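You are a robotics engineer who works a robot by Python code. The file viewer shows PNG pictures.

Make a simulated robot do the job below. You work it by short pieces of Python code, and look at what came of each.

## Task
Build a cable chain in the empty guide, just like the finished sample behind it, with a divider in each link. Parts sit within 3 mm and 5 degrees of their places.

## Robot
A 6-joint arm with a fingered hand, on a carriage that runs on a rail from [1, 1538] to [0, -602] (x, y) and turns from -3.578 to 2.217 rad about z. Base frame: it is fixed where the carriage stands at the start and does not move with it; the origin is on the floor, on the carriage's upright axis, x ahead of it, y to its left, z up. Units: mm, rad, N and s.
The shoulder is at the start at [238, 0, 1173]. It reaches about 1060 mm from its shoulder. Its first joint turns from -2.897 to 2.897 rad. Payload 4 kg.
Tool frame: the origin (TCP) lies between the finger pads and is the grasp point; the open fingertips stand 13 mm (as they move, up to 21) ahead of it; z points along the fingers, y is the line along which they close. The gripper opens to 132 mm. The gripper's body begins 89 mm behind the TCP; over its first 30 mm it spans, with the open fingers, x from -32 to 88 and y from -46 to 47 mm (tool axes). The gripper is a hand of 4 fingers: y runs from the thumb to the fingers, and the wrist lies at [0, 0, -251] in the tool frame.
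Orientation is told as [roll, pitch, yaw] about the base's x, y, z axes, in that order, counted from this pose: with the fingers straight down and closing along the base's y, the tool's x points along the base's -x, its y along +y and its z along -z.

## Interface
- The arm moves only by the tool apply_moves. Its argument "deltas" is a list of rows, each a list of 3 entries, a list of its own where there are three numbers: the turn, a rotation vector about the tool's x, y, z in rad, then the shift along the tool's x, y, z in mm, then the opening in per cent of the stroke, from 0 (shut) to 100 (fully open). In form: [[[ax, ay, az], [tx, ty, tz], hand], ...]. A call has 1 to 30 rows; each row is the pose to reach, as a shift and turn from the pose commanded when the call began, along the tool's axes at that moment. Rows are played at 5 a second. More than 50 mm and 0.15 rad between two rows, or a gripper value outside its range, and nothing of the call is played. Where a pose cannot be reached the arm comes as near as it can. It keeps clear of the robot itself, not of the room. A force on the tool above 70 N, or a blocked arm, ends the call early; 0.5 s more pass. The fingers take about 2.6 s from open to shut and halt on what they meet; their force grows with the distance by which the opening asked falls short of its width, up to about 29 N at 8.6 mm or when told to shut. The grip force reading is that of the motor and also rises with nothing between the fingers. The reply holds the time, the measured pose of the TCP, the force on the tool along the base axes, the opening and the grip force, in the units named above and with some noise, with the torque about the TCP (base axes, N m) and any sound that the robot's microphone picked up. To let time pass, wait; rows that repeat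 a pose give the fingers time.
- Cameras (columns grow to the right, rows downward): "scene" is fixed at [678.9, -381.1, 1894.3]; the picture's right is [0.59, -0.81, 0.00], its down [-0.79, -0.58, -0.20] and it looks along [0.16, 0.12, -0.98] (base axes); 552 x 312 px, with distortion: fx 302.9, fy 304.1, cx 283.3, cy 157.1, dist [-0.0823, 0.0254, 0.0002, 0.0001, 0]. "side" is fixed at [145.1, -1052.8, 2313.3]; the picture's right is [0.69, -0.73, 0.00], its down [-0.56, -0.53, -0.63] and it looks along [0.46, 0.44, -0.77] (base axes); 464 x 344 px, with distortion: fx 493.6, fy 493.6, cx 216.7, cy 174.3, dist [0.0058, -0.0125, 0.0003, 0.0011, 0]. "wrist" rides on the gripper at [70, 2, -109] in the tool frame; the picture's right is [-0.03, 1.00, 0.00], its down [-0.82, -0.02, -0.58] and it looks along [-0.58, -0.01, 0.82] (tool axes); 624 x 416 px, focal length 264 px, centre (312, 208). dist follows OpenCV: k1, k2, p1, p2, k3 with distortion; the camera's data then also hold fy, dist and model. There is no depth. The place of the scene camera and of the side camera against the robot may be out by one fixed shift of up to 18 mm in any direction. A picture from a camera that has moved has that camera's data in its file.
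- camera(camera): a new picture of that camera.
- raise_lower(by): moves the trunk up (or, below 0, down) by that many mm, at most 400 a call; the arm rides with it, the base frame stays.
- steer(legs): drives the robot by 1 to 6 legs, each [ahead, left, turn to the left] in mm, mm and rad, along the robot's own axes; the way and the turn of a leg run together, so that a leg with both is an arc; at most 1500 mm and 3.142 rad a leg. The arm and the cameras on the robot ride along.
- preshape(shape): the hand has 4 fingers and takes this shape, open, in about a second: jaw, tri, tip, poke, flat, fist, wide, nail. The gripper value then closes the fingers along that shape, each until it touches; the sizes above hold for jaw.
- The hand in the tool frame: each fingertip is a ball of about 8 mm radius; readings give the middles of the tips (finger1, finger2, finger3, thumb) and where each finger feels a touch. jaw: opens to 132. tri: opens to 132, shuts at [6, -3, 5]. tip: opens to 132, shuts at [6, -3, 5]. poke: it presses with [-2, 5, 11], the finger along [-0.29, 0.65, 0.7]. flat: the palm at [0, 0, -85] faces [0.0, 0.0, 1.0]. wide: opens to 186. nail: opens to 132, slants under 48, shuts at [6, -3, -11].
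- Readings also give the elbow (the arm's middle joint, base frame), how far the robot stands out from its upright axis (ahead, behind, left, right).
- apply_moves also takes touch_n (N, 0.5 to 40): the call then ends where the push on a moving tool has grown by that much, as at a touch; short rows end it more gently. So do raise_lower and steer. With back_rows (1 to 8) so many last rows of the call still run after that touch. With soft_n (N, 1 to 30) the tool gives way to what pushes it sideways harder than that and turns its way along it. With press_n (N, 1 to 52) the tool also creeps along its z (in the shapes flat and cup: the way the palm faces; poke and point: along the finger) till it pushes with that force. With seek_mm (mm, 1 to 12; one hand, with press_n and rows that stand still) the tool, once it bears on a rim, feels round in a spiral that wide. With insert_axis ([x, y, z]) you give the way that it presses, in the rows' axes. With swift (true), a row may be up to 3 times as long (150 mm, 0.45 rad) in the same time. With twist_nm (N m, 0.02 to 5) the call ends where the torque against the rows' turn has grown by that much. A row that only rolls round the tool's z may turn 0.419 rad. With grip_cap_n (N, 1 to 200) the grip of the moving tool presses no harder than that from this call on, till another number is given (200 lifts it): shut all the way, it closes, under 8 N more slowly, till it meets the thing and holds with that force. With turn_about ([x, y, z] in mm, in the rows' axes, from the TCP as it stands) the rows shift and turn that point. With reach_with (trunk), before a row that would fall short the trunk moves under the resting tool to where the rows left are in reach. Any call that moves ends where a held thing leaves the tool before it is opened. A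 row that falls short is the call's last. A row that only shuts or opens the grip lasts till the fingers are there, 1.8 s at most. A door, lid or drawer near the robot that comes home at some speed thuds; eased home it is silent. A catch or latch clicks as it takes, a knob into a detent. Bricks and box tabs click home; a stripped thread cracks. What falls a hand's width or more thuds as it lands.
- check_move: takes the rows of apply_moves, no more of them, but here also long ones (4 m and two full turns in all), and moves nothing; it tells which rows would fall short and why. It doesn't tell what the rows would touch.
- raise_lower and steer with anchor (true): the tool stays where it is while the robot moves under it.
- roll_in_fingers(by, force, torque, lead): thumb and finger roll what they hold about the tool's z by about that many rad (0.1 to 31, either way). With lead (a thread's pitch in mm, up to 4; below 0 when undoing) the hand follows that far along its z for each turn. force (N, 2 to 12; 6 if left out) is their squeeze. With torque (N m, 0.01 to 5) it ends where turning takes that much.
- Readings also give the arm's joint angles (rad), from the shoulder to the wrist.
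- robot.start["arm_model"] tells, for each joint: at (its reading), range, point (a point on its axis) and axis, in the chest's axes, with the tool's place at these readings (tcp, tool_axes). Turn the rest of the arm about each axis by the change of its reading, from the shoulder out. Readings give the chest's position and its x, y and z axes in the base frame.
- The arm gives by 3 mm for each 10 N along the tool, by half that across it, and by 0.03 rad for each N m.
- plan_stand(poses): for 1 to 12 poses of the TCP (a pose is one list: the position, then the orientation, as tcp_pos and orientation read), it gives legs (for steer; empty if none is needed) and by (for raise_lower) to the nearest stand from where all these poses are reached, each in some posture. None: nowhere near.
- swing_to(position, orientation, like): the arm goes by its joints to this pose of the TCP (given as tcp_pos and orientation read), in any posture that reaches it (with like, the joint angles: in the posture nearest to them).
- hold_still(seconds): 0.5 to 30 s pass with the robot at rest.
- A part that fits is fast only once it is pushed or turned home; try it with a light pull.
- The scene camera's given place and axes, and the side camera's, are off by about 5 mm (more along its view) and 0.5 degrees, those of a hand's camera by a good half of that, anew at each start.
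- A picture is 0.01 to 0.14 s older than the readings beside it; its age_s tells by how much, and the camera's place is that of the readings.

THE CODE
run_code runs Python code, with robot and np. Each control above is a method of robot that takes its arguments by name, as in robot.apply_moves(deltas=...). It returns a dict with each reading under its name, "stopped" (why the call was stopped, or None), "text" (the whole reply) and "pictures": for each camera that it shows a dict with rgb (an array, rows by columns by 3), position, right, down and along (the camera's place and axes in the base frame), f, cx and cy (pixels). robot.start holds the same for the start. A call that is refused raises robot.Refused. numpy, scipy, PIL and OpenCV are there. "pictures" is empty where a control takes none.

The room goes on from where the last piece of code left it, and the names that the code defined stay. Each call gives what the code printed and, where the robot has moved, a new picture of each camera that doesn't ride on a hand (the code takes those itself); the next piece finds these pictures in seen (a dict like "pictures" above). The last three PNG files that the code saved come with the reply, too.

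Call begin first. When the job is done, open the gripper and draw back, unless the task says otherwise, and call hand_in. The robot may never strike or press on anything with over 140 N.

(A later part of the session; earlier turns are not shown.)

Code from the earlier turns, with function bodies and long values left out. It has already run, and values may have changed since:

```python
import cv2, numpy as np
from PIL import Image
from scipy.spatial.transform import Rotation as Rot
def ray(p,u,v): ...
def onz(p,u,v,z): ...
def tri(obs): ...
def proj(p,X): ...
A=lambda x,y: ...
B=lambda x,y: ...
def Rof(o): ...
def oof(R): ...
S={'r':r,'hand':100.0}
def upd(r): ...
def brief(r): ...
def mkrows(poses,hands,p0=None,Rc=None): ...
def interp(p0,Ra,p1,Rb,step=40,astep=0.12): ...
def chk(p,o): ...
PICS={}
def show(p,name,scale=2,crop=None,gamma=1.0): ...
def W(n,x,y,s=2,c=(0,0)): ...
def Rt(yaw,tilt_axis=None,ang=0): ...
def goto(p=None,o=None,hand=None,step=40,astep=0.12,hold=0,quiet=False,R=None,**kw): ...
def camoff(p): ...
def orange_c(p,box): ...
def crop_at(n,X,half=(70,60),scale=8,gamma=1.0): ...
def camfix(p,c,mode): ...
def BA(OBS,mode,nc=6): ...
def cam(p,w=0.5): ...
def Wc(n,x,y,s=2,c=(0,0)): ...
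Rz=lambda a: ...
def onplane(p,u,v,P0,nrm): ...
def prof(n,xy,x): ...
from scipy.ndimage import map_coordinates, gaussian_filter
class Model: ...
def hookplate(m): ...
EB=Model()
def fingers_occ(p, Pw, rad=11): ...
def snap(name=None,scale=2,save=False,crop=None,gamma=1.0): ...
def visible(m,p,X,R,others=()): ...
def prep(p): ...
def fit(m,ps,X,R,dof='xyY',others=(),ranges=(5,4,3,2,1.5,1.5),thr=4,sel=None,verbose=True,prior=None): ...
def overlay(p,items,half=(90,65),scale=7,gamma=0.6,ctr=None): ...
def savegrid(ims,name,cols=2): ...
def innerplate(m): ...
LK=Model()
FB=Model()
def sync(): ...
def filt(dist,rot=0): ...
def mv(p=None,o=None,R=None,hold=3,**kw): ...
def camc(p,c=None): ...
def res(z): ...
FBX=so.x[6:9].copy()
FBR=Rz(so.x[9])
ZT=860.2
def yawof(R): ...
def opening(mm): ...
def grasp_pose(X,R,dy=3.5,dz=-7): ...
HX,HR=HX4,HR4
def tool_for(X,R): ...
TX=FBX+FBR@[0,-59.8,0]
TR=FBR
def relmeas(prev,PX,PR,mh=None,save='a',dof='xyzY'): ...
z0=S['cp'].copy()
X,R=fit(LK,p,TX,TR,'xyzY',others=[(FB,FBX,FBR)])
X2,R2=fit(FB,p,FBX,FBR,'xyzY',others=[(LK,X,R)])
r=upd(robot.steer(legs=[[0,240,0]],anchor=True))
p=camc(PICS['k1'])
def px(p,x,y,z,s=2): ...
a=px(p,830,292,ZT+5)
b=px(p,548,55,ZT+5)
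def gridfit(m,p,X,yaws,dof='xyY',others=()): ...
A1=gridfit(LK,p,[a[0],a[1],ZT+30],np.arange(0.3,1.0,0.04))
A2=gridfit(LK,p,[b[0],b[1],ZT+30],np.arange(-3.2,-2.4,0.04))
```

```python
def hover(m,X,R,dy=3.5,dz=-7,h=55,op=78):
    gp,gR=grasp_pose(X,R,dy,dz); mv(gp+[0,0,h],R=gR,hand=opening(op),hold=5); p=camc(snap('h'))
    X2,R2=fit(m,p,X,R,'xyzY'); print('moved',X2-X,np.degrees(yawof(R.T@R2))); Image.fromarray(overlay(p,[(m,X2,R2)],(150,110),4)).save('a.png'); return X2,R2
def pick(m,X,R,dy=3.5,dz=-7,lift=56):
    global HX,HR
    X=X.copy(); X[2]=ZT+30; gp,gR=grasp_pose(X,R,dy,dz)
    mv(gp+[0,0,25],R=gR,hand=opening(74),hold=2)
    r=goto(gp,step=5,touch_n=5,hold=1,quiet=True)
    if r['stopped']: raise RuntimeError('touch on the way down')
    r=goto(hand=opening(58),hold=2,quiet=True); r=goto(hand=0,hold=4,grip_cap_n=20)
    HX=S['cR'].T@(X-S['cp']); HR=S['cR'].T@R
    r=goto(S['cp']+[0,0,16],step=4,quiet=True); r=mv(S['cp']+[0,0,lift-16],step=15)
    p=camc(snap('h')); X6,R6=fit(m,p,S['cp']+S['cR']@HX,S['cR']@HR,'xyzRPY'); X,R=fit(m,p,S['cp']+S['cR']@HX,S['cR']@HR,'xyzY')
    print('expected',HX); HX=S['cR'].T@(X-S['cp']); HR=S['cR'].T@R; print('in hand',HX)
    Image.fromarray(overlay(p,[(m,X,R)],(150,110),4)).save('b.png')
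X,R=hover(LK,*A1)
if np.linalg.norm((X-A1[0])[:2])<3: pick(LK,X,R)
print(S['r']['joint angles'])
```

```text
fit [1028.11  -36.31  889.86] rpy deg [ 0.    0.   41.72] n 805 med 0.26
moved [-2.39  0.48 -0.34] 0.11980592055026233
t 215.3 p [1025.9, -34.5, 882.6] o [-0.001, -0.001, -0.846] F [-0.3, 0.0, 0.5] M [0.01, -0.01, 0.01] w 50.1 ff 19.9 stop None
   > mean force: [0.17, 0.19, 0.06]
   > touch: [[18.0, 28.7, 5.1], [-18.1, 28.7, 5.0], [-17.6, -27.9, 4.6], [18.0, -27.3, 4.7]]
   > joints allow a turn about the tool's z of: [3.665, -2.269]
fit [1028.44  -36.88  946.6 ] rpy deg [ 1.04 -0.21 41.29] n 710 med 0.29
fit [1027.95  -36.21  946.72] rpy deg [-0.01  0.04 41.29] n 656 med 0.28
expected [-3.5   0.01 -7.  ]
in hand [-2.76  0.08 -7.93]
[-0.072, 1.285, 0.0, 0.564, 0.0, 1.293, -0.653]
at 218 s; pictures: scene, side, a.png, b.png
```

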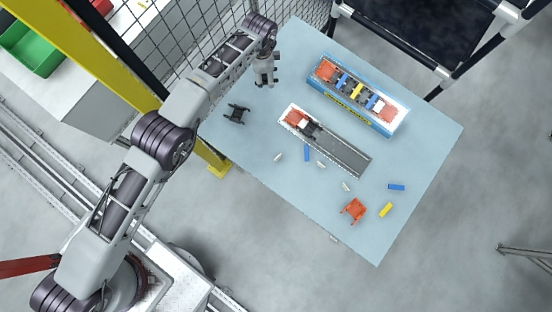

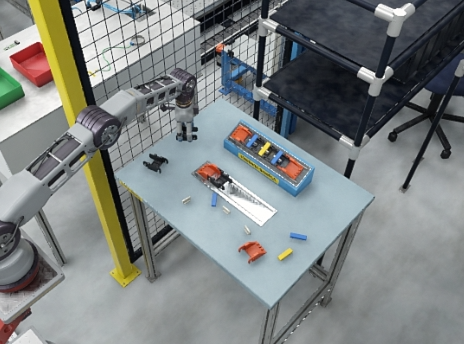

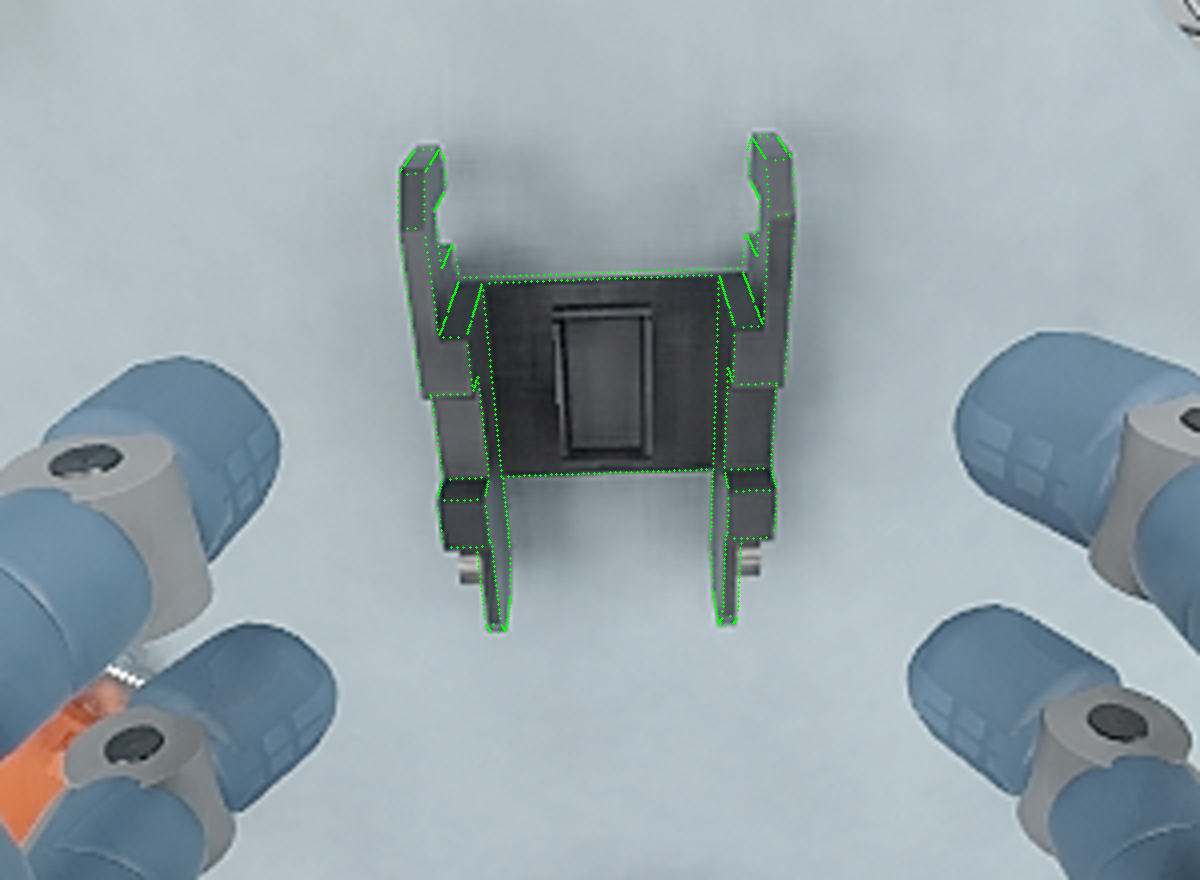

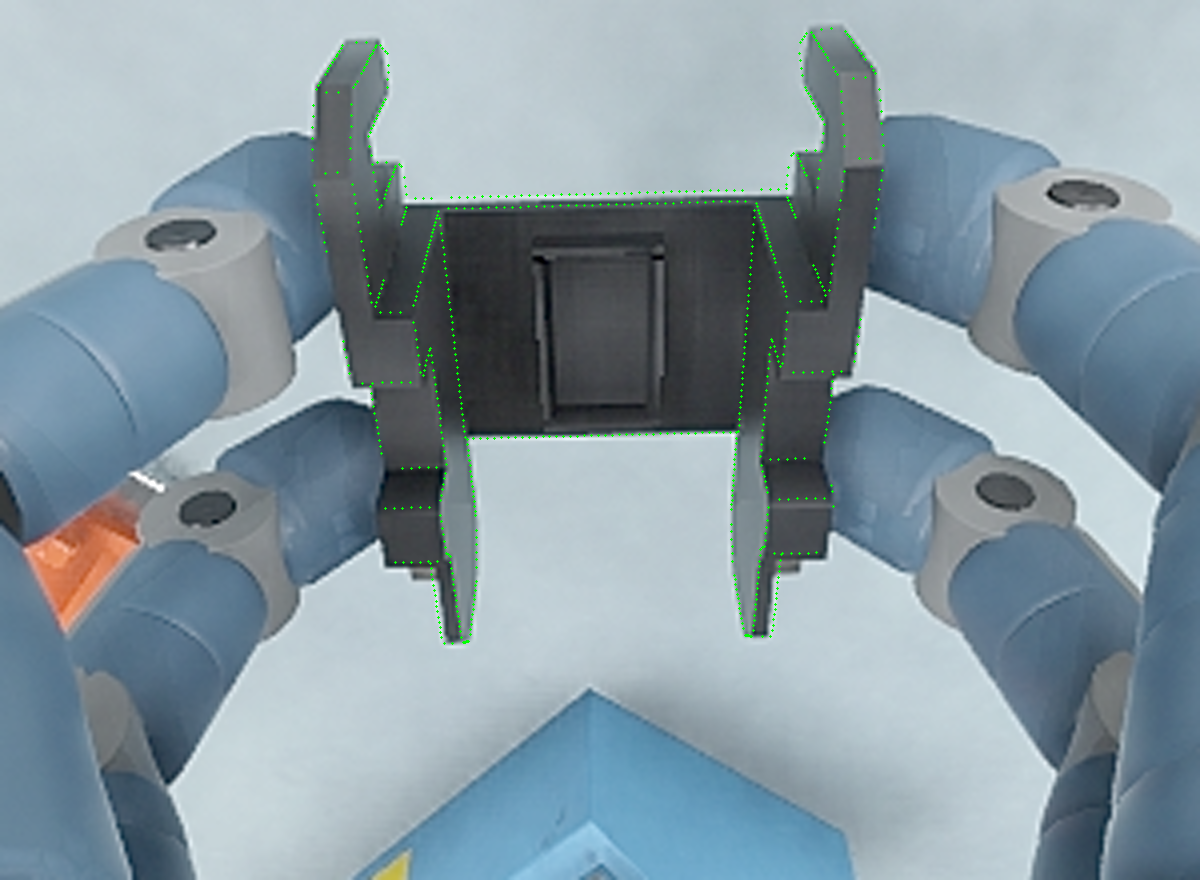

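```python
def relmeas(prev,PX,PR,mh=None,save='a',dof='xyzY'):
    mh=LK if mh is None else mh
    p=camc(snap('h')); X,R=fit(mh,p,S['cp']+S['cR']@HX,S['cR']@HR,dof,ranges=(2,1.5,1.5),verbose=False); X2,R2=fit(prev,p,PX,PR,'xyzY',others=[(mh,X,R)],ranges=(4,3,2,1.5,1.5),verbose=False)
    rel=R2.T@(X-X2); dy=yawof(R2.T@R)
    print('held',X,np.degrees(Rot.from_matrix(R).as_euler('xyz')),'prev',X2,round(np.degrees(yawof(R2)),2),'rel',rel,round(np.degrees(dy),2),'in hand',S['cR'].T@(X-S['cp']))
    if save: Image.fromarray(overlay(p,[(mh,X,R),(prev,X2,R2)],(150,125),4,ctr=X+[0,25,0])).save(save+'.png')
    return rel,dy
HX=np.array([-3.4,HX[1],-7.7])
def slotpose(k): return FBX+FBR@[0,-60*k,0]
mv(S['cp']+[-30,0,25])
tp,tR=tool_for(slotpose(2)+[0,0,70],FBR); mv(tp,R=tR,step=30)
tp,tR=tool_for(slotpose(2)+[0,0,34],FBR); mv(tp,R=tR,step=8,quiet=False)
rel,dy=relmeas(LK,slotpose(1),FBR)
```

```text
t 223.2 p [980.4, -318.2, 923.0] o [0.005, 0.004, -1.566] F [-1.7, -0.4, 0.2] M [-0.01, 0.01, 0.0] w 49.7 ff 19.9 stop None
   > mean force: [0.06, -0.17, -0.38]
   > touch: [[18.1, 28.2, 5.3], [-18.2, 27.8, 5.1], [-18.2, -27.9, 4.4], [17.2, -27.8, 4.7]]
   > joints allow a turn about the tool's z of: [3.316, -2.618]
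held [ 979.84 -321.82  930.37] [ 0.13 -0.13 -0.12] prev [ 980.11 -262.4   895.36] -0.69 rel [  0.44 -59.42  35.01] 0.57 in hand [-3.34  0.14 -7.91]
at 223 s; pictures: scene, side, a.png
```

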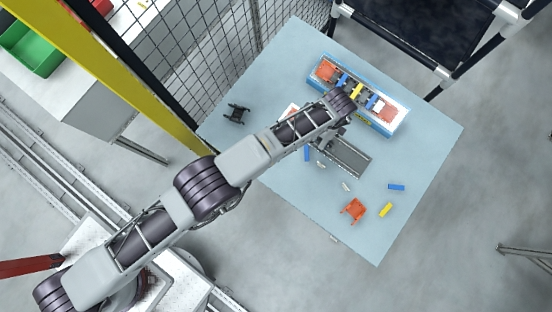

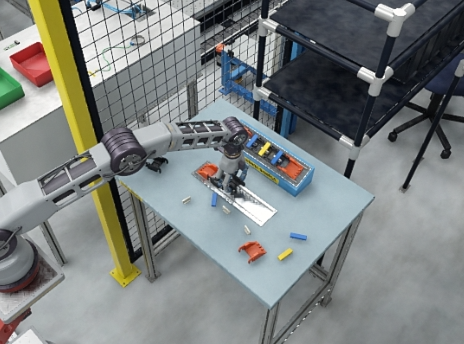

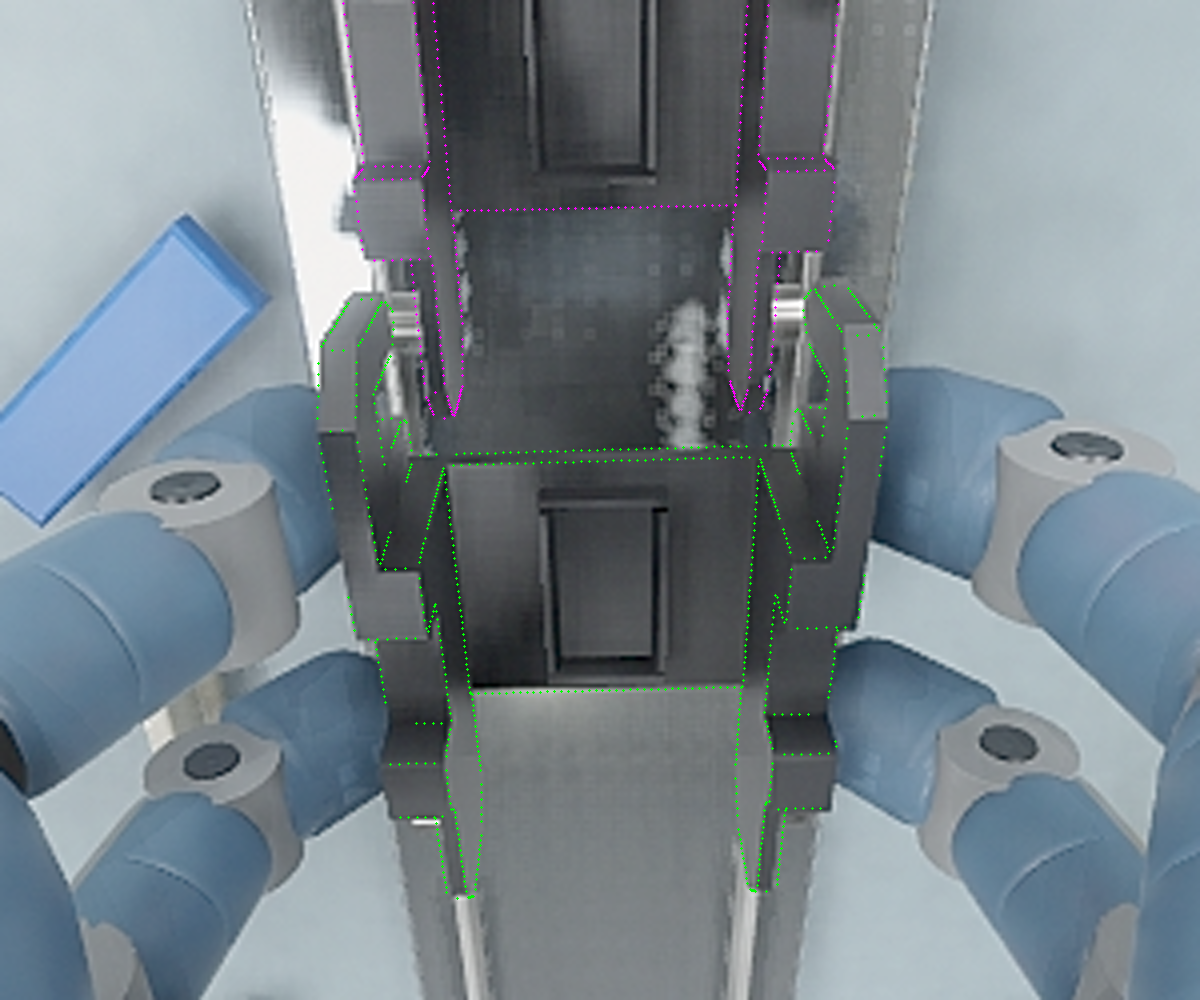

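```python
def lower_link(prev,k,mh=None):
    r=goto(S['cp']+[0,0,-14],step=2,touch_n=4,hold=2); rel,dy=relmeas(prev,slotpose(k-1),FBR,mh,save=None)
    if r['stopped']: return False
    r=goto(S['cp']+[0,0,-rel[2]-1.5],step=1.5,touch_n=5,hold=2); rel,dy=relmeas(prev,slotpose(k-1)-[0,0,1.2],FBR,mh,save='a')
    return abs(rel[2])<1.3 and abs(rel[1]+60)<1.3
def release(k,prev,mh=None):
    mh=LK if mh is None else mh
    goto(S['cp']+[0,0,-2],step=1,hold=1); goto(S['cp']+[0,0,3],step=1.5,hold=1,quiet=True)
    r=goto(hand=opening(58),hold=2,quiet=True); r=goto(hand=opening(72),hold=2)
    mv(S['cp']+[0,0,45],step=10)
    p=camc(snap('h')); X,R=fit(mh,p,slotpose(k),FBR,'xyzY',others=[(prev,slotpose(k-1),FBR)]); X2,R2=fit(prev,p,slotpose(k-1),FBR,'xyzY',others=[(mh,X,R)]); print('rel',R2.T@(X-X2))
    Image.fromarray(overlay(p,[(mh,X,R),(prev,X2,R2)],(150,125),4,ctr=X+[0,25,0])).save('b.png')
goto(S['cp']+[-0.1,-0.6,0],R=Rz(-0.004)@S['cR'],quiet=True)
ok=lower_link(LK,2); print(ok)
if ok: release(2,LK)
```

```text
t 225.7 p [978.3, -318.2, 908.3] o [-0.006, -0.002, -1.575] F [-0.2, 0.2, 0.1] M [0.0, 0.0, 0.01] w 49.7 ff 20.3 stop None
   > mean force: [0.58, 0.16, -0.54]
   > touch: [[18.2, 27.6, 5.3], [-18.4, 28.2, 5.1], [-17.9, -27.3, 4.8], [18.0, -28.0, 5.5]]
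   > joints allow a turn about the tool's z of: [3.316, -2.618]
held [ 979.75 -322.26  916.55] [ 0.13 -0.13 -0.42] prev [ 980.17 -262.31  895.69] -0.25 rel [ -0.16 -59.95  20.86] -0.16 in hand [-3.18  0.15 -8.09]
t 229.3 p [979.4, -318.6, 888.9] o [-0.004, -0.002, -1.575] F [-0.7, 0.7, 3.4] M [-0.07, -0.02, -0.01] w 49.7 ff 20.2 stop None
   > mean force: [-1.2, 0.09, 3.65]
   > touch: [[17.9, 28.0, 5.3], [-17.7, 28.4, 5.5], [-18.1, -27.5, 4.7], [18.5, -27.8, 5.1]]
   > joints allow a turn about the tool's z of: [3.316, -2.618]
held [ 979.75 -322.53  894.1 ] [ 0.13 -0.13 -0.33] prev [ 979.76 -261.92  893.68] -0.26 rel [  0.27 -60.61   0.41] -0.07 in hand [-3.45  0.16 -7.99]
True
t 230.0 p [979.5, -318.6, 888.7] o [-0.004, -0.002, -1.575] F [-1.8, 1.0, 8.6] M [-0.05, 0.06, 0.02] w 50.0 ff 19.9 stop None
   > touch: [[18.2, 27.4, 4.4], [-18.0, 28.0, 5.3], [-17.8, -28.1, 5.6], [18.0, -28.5, 5.5]]
   > joints allow a turn about the tool's z of: [3.316, -2.618]
t 233.1 p [978.4, -318.5, 887.6] o [-0.004, -0.002, -1.575] F [-0.1, 0.4, 0.9] M [-0.01, 0.0, 0.0] w 70.8 ff 0.2 stop None
   > mean force: [-0.05, 0.0, 0.05]
   > joints allow a turn about the tool's z of: [3.316, -2.618]
fit [ 979.77 -322.65  895.61] rpy deg [ 0.   0.  -0.4] n 599 med 0.23
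fit [ 980.37 -262.13  895.03] rpy deg [ 0.    0.   -0.31] n 452 med 0.22
rel [ -0.27 -60.53   0.58]
at 235 s; pictures: scene, side, a.png, b.png
```

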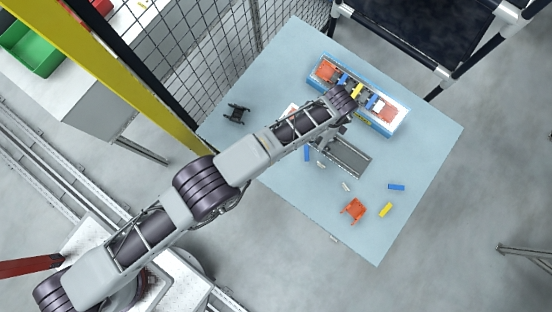

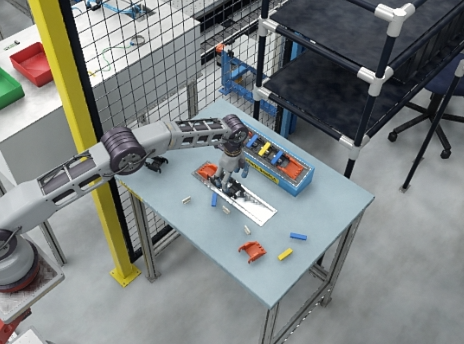

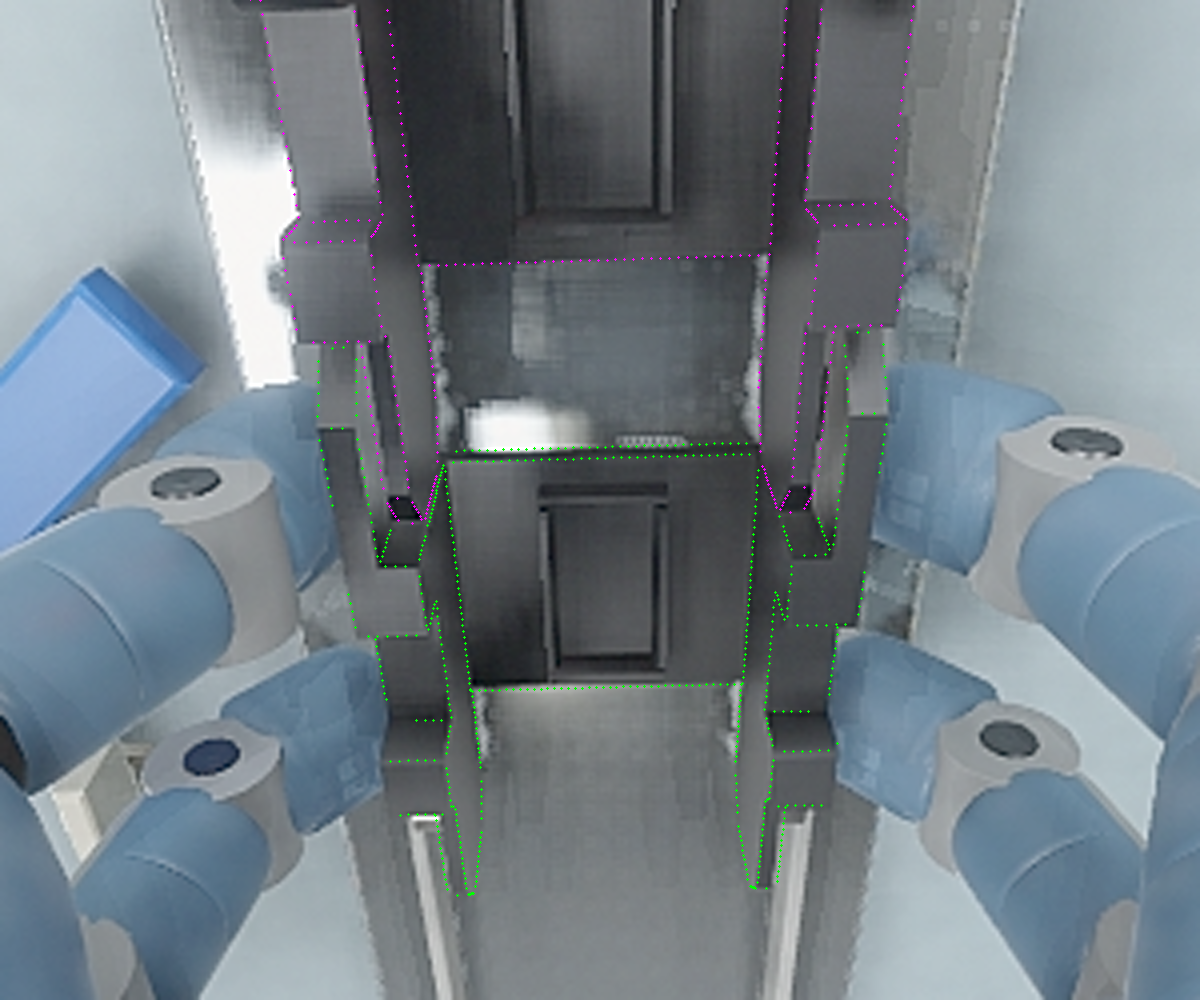

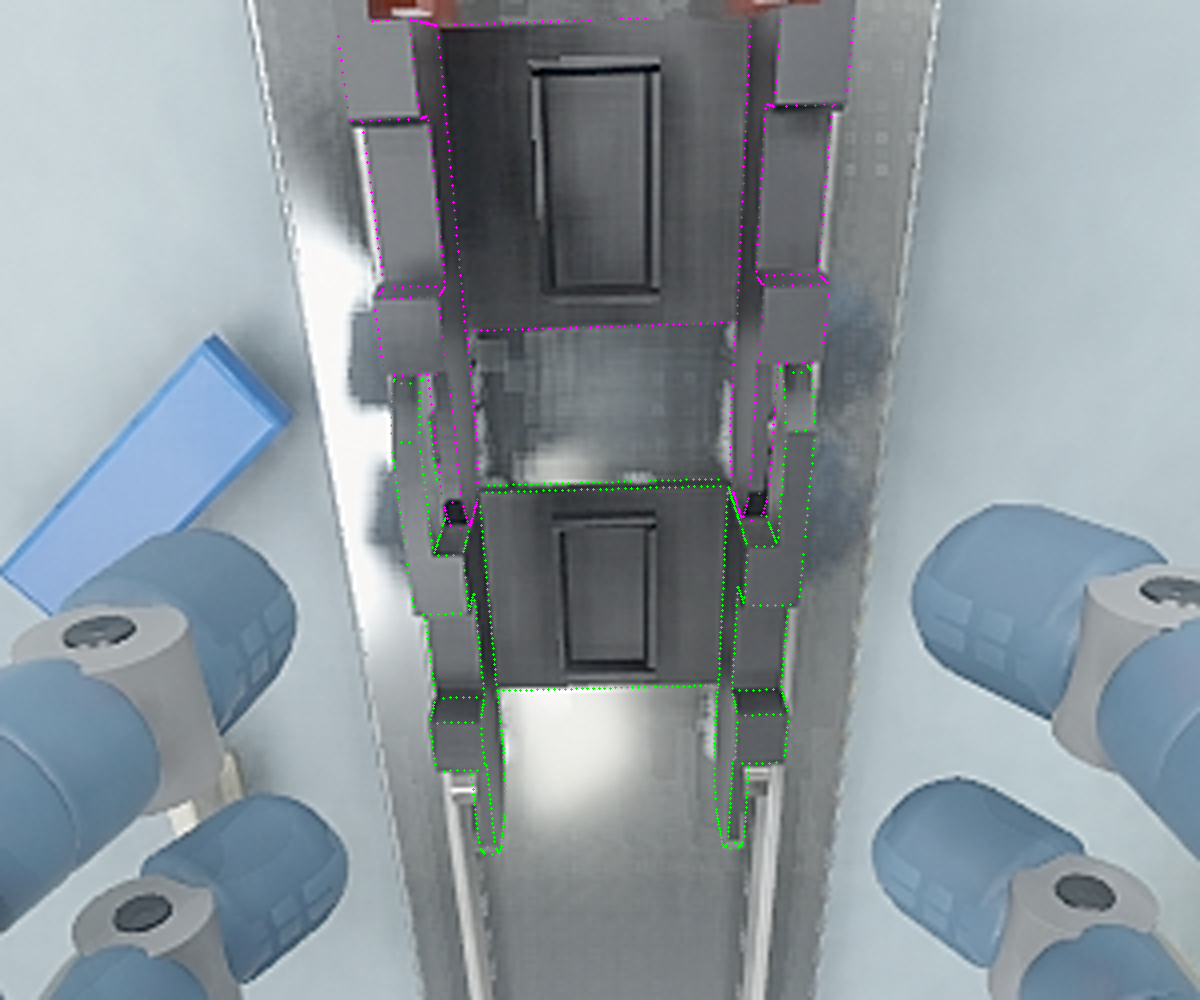

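```python
mv(S['cp']+[0,0,30]); mv([880,-100,980],[0,0,-3.0])
r=upd(robot.steer(legs=[[0,55,0]],anchor=True)); sync(); print(r['robot x, y, heading'],r['stopped'])
mv([872,-50,970],[0,0,-3.8])
gp,gR=grasp_pose(*A2); chk(gp+[0,0,55],oof(gR))
X,R=hover(LK,*A2); print(S['r']['joint angles'])
```

```text
[-2.3, -36.3, -0.001] None
every row is in reach
fingertips at the last pose, as now bent (base frame): [[835.0, -54.0, 933.0], [825.0, -20.0, 933.0], [909.0, 4.0, 933.0], [919.0, -31.0, 933.0]]
fit [870.75 -22.91 889.77] rpy deg [   0.      0.   -164.48] n 790 med 0.25
moved [-0.43 -1.65 -0.43] -0.217754814775442
[-0.019, 0.833, 0.0, 1.529, 0.003, 0.777, 2.882]
at 245 s; pictures: scene, side, a.png
```

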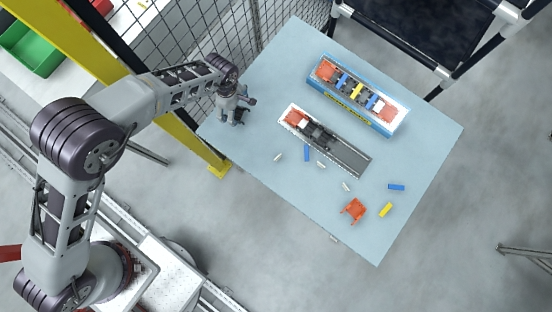

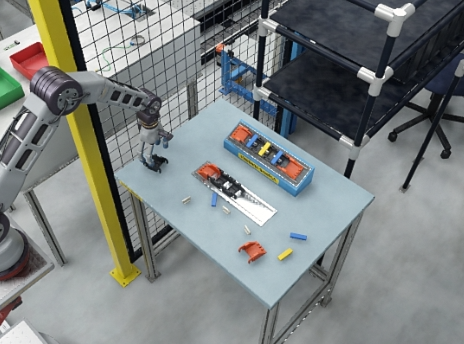

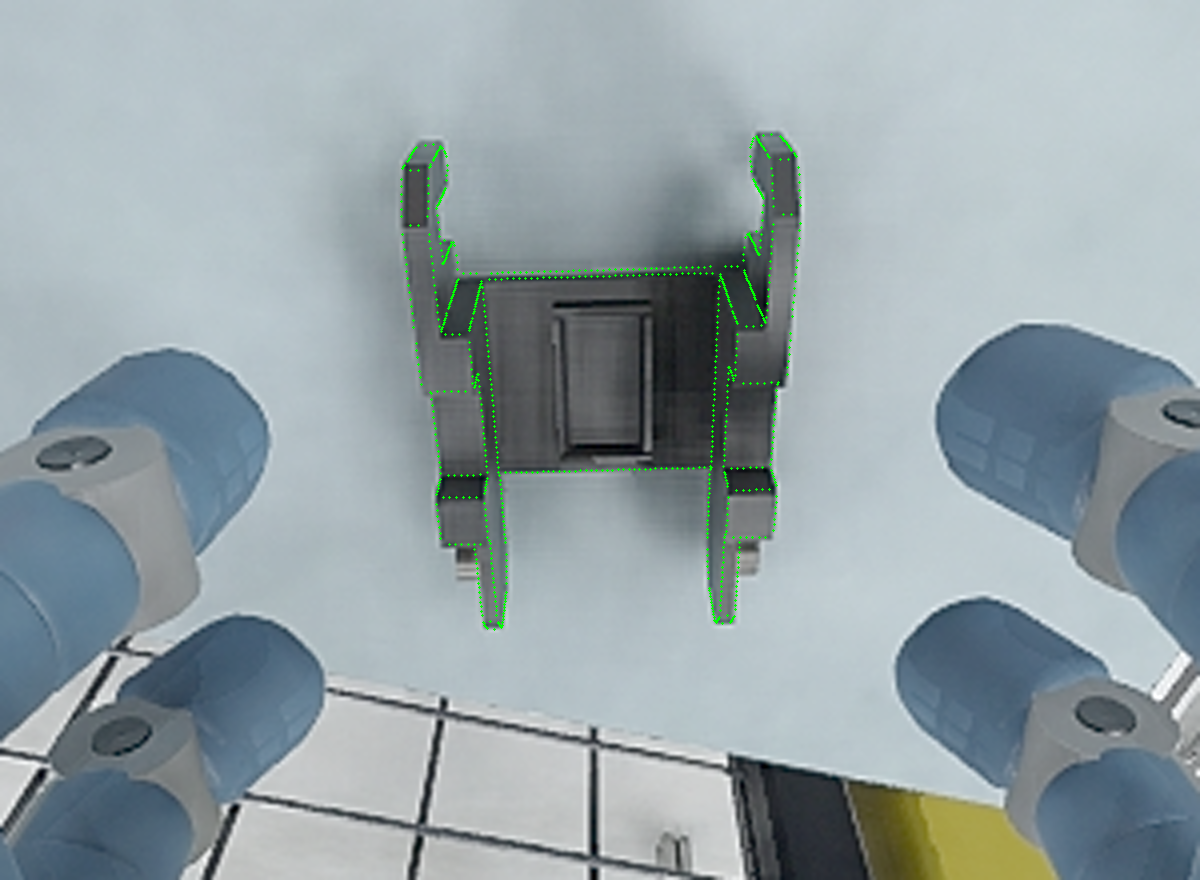

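```python
pick(LK,X,R)
HX=np.array([-3.4,HX[1],-7.7])
mv([880,-150,975],[0,0,-3.0],step=30)
r=upd(robot.steer(legs=[[0,-340,0]],anchor=True)); sync(); print(r['robot x, y, heading'],r['stopped'])
tp,tR=tool_for(slotpose(3)+[0,0,70],FBR); mv(tp,R=tR,step=30)
tp,tR=tool_for(slotpose(3)+[0,0,34],FBR); mv(tp,R=tR,step=8,quiet=False)
rel,dy=relmeas(LK,slotpose(2),FBR)
```

```text
t 250.2 p [872.1, -27.2, 883.1] o [-0.003, -0.001, 1.846] F [0.4, 0.8, -0.1] M [-0.01, 0.0, 0.01] w 50.2 ff 20.0 stop None
   > mean force: [-0.07, -0.14, -0.06]
   > touch: [[18.5, 28.0, 5.2], [-18.6, 27.6, 4.4], [-17.7, -27.5, 5.5], [17.6, -27.2, 4.6]]
   > joints allow a turn about the tool's z of: [0.0, -5.76]
fit [870.66 -23.   946.02] rpy deg [   0.96   -0.23 -164.45] n 657 med 0.27
fit [870.82 -23.81 946.12] rpy deg [  -0.01    0.04 -164.43] n 632 med 0.31
expected [-3.5  -0.02 -7.  ]
in hand [-3.09  0.07 -6.87]
[3.5, -380.5, 0.0] None
t 267.8 p [979.0, -378.5, 923.6] o [-0.002, 0.0, -1.57] F [0.0, 0.1, 0.2] M [-0.03, -0.02, -0.01] w 50.2 ff 20.0 stop None
   > mean force: [0.32, 0.01, -0.49]
   > touch: [[17.2, 28.7, 4.1], [-17.4, 27.7, 5.0], [-18.2, -28.0, 4.8], [18.7, -27.9, 5.2]]
   > joints allow a turn about the tool's z of: [2.967, -2.967]
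held [ 978.99 -381.88  929.59] [ 0.01  0.01 -0.26] prev [ 979.93 -321.45  895.13] -0.51 rel [ -0.41 -60.43  34.46] 0.25 in hand [-3.29  0.05 -6.84]
at 268 s; pictures: scene, side, b.png, a.png
```

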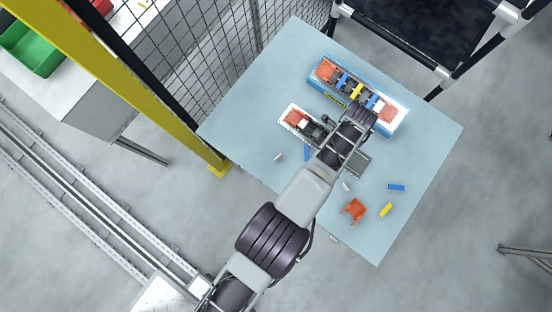

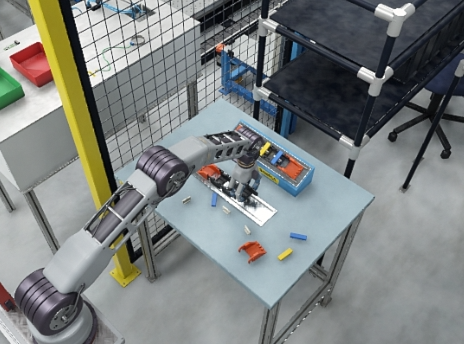

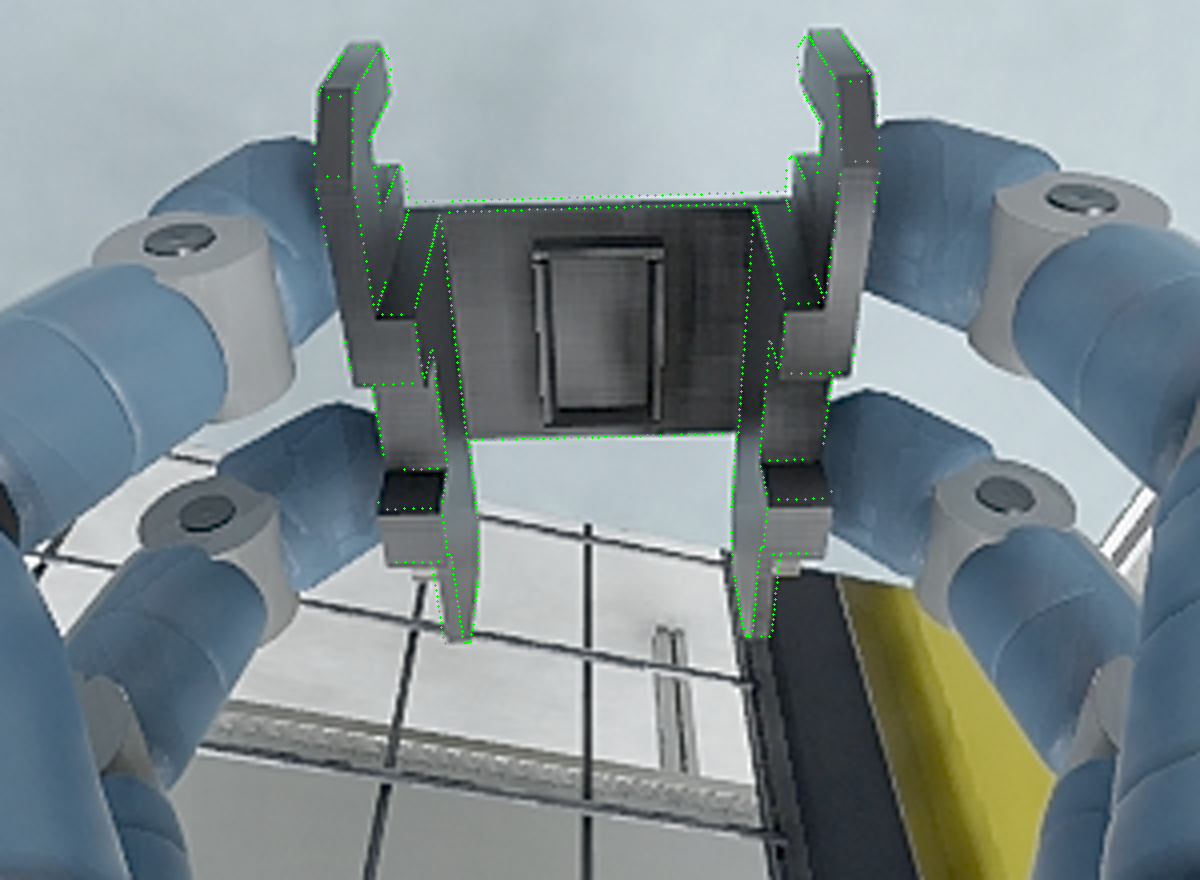

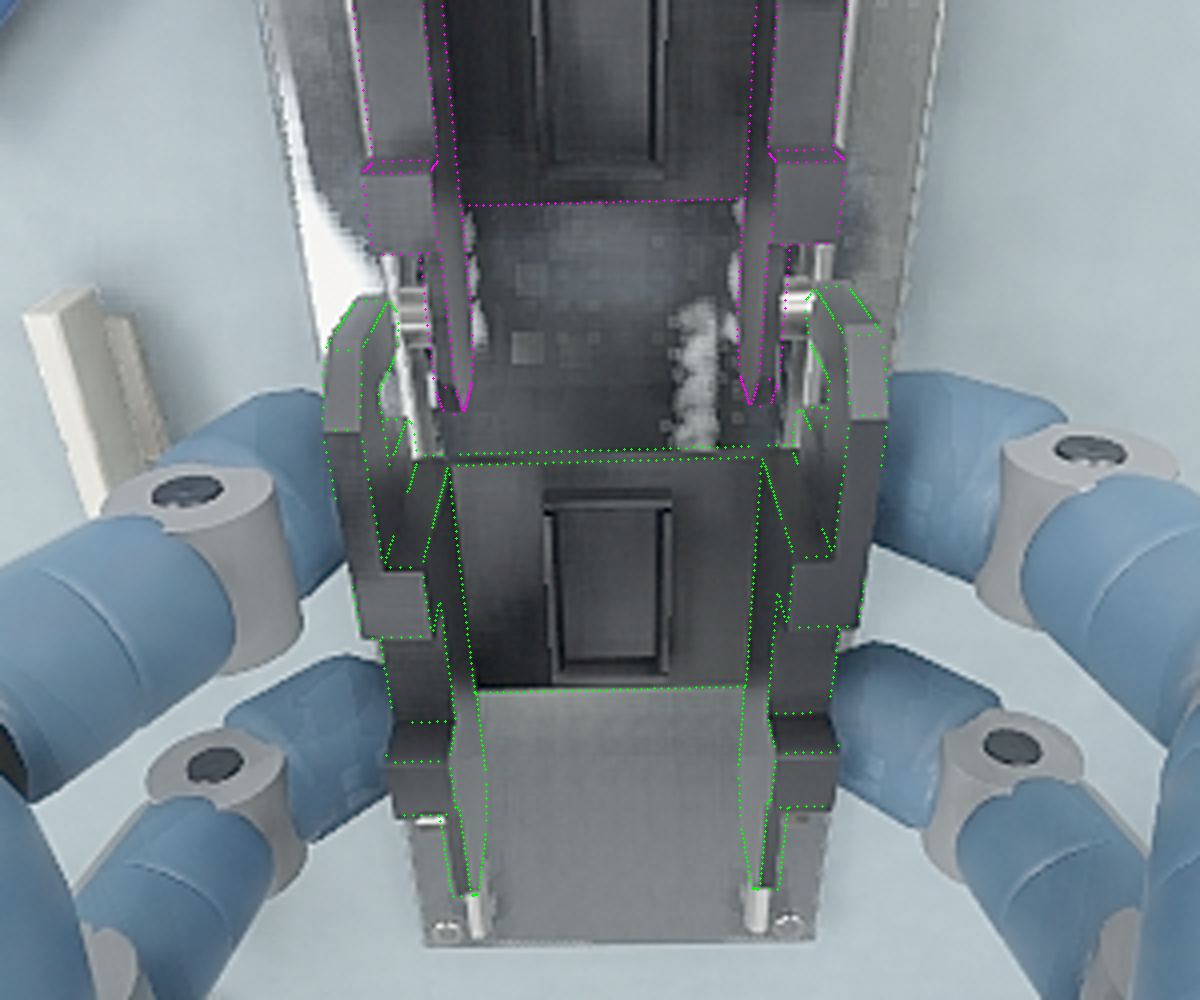

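```python
HX[2]=-6.9
goto(S['cp']+[0.55,0.7,0],quiet=True)
ok=lower_link(LK,3); print(ok)
if ok: release(3,LK)
```

```text
t 270.2 p [981.1, -378.6, 907.4] o [-0.002, 0.0, -1.57] F [-1.7, -0.5, -0.6] M [-0.01, -0.01, 0.02] w 50.2 ff 19.5 stop None
   > mean force: [-0.38, 0.11, -0.51]
   > touch: [[18.2, 29.2, 4.9], [-18.1, 28.4, 5.0], [-18.2, -27.5, 5.0], [16.8, -28.3, 5.0]]
   > joints allow a turn about the tool's z of: [2.967, -2.967]
held [ 979.56 -381.08  915.69] [ 0.01  0.01 -0.25] prev [ 979.06 -322.27  895.72] -0.5 rel [  1.01 -58.8   19.96] 0.24 in hand [-3.2   0.07 -6.94]
t 273.8 p [980.2, -377.8, 889.0] o [-0.002, 0.0, -1.57] F [-0.3, 0.3, 3.9] M [0.0, 0.1, -0.02] w 50.5 ff 19.6 stop None
   > mean force: [-0.02, 0.28, 3.86]
   > touch: [[18.4, 27.4, 4.6], [-18.0, 28.4, 4.3], [-17.4, -28.0, 5.2], [17.9, -28.2, 5.1]]
   > joints allow a turn about the tool's z of: [2.967, -2.967]
held [ 979.37 -381.43  894.36] [ 0.01  0.01 -0.31] prev [ 979.27 -320.99  893.61] -0.16 rel [  0.27 -60.43   0.74] -0.15 in hand [-3.54 -0.11 -7.07]
True
t 274.5 p [980.3, -377.8, 888.7] o [-0.002, 0.0, -1.57] F [-0.7, 0.8, 8.6] M [-0.06, 0.13, 0.0] w 50.5 ff 20.6 stop None
   > touch: [[17.6, 28.1, 4.5], [-18.0, 27.8, 5.0], [-17.9, -27.5, 4.7], [18.7, -27.9, 5.5]]
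   > joints allow a turn about the tool's z of: [2.967, -2.967]
t 277.7 p [981.9, -378.5, 887.7] o [-0.001, 0.0, -1.57] F [-0.5, 0.2, 0.2] M [0.01, -0.01, -0.01] w 70.7 ff 0.1 stop None
   > mean force: [-0.17, 0.07, 0.22]
   > joints allow a turn about the tool's z of: [2.967, -2.967]
fit [ 980.02 -382.05  895.97] rpy deg [ 0.    0.   -0.19] n 629 med 0.24
fit [ 979.86 -321.64  895.29] rpy deg [0.   0.   0.06] n 476 med 0.22
rel [  0.09 -60.4    0.68]
at 279 s; pictures: scene, side, a.png, b.png
```

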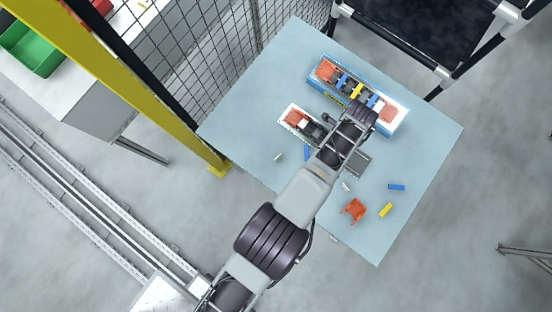

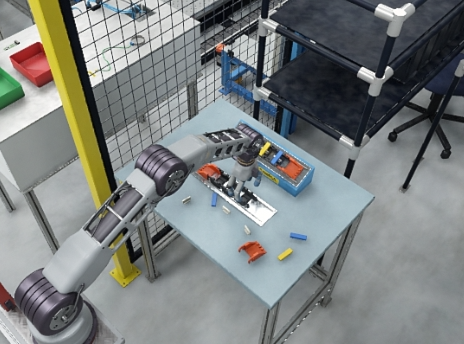

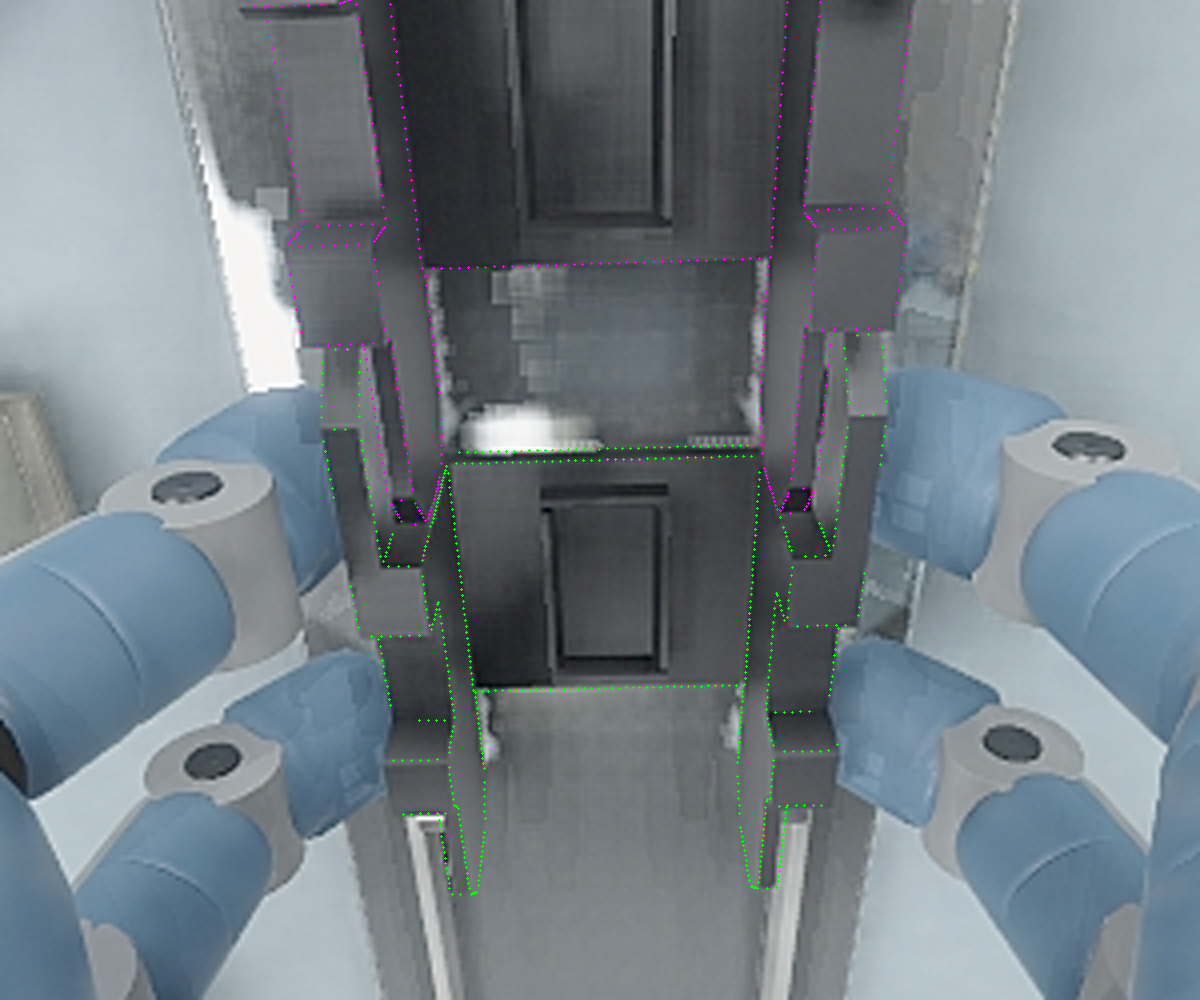

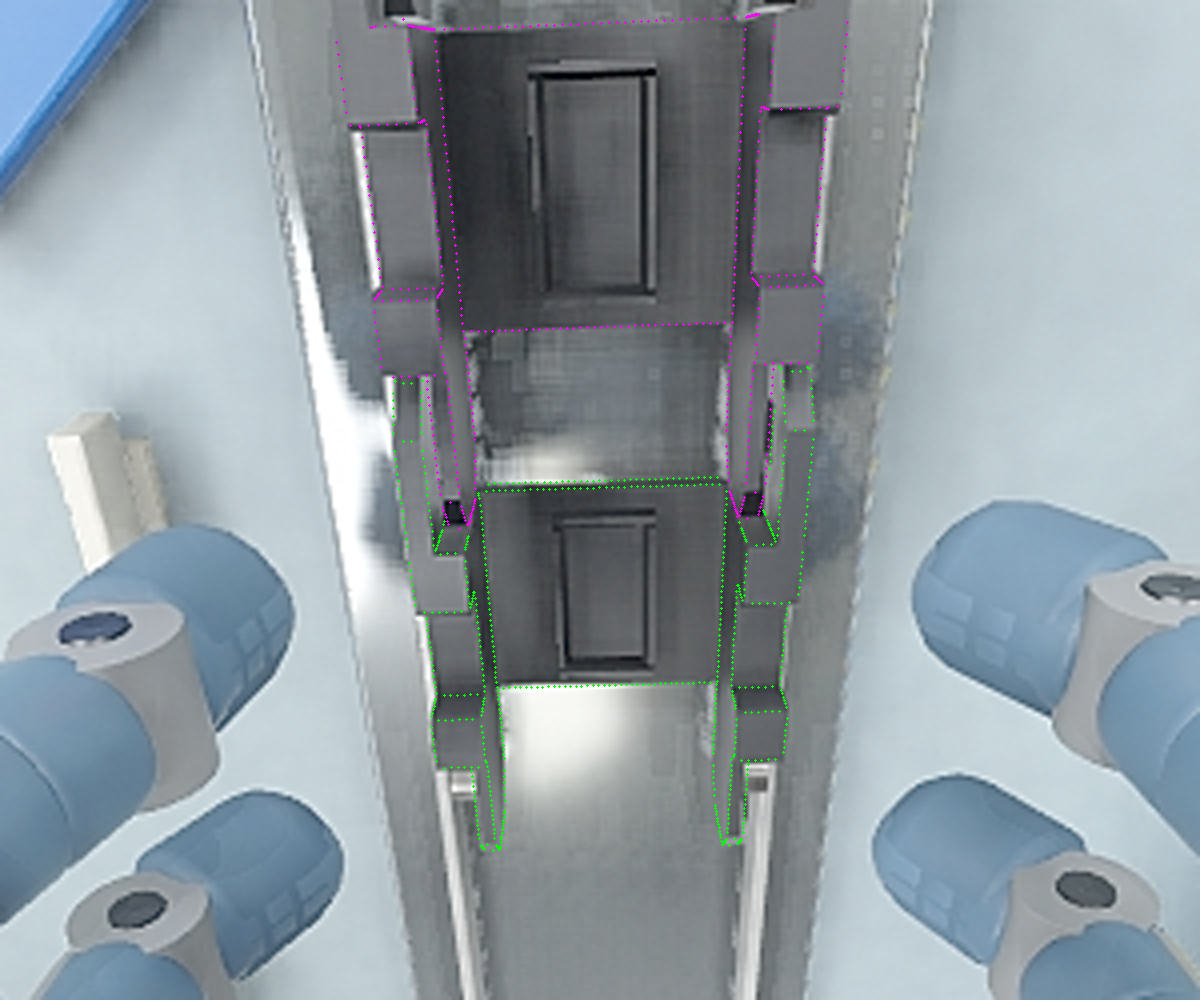

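```python
mv(S['cp']+[0,0,30],hand=opening(100))
mv([835,-550,960],[0,0,-0.1]); p=camc(snap('h',save=True))
c=orange_c(p,(200,60,420,300)); a=onz(p,c[0],c[1],ZT+12); print(a)
EX,ER=gridfit(EB,p,[a[0],a[1],ZT+30],np.arange(1.1,1.9,0.04))
Image.fromarray(overlay(p,[(EB,EX,ER)],(110,90),5,1)).save('a.png')
```

```text
[ 838.53 -547.54  872.2 ]
fit [ 838.71 -546.84  890.2 ] rpy deg [ 0.    0.   79.02] n 692 med 0.27
at 284 s; pictures: scene, side, h.png, a.png
```

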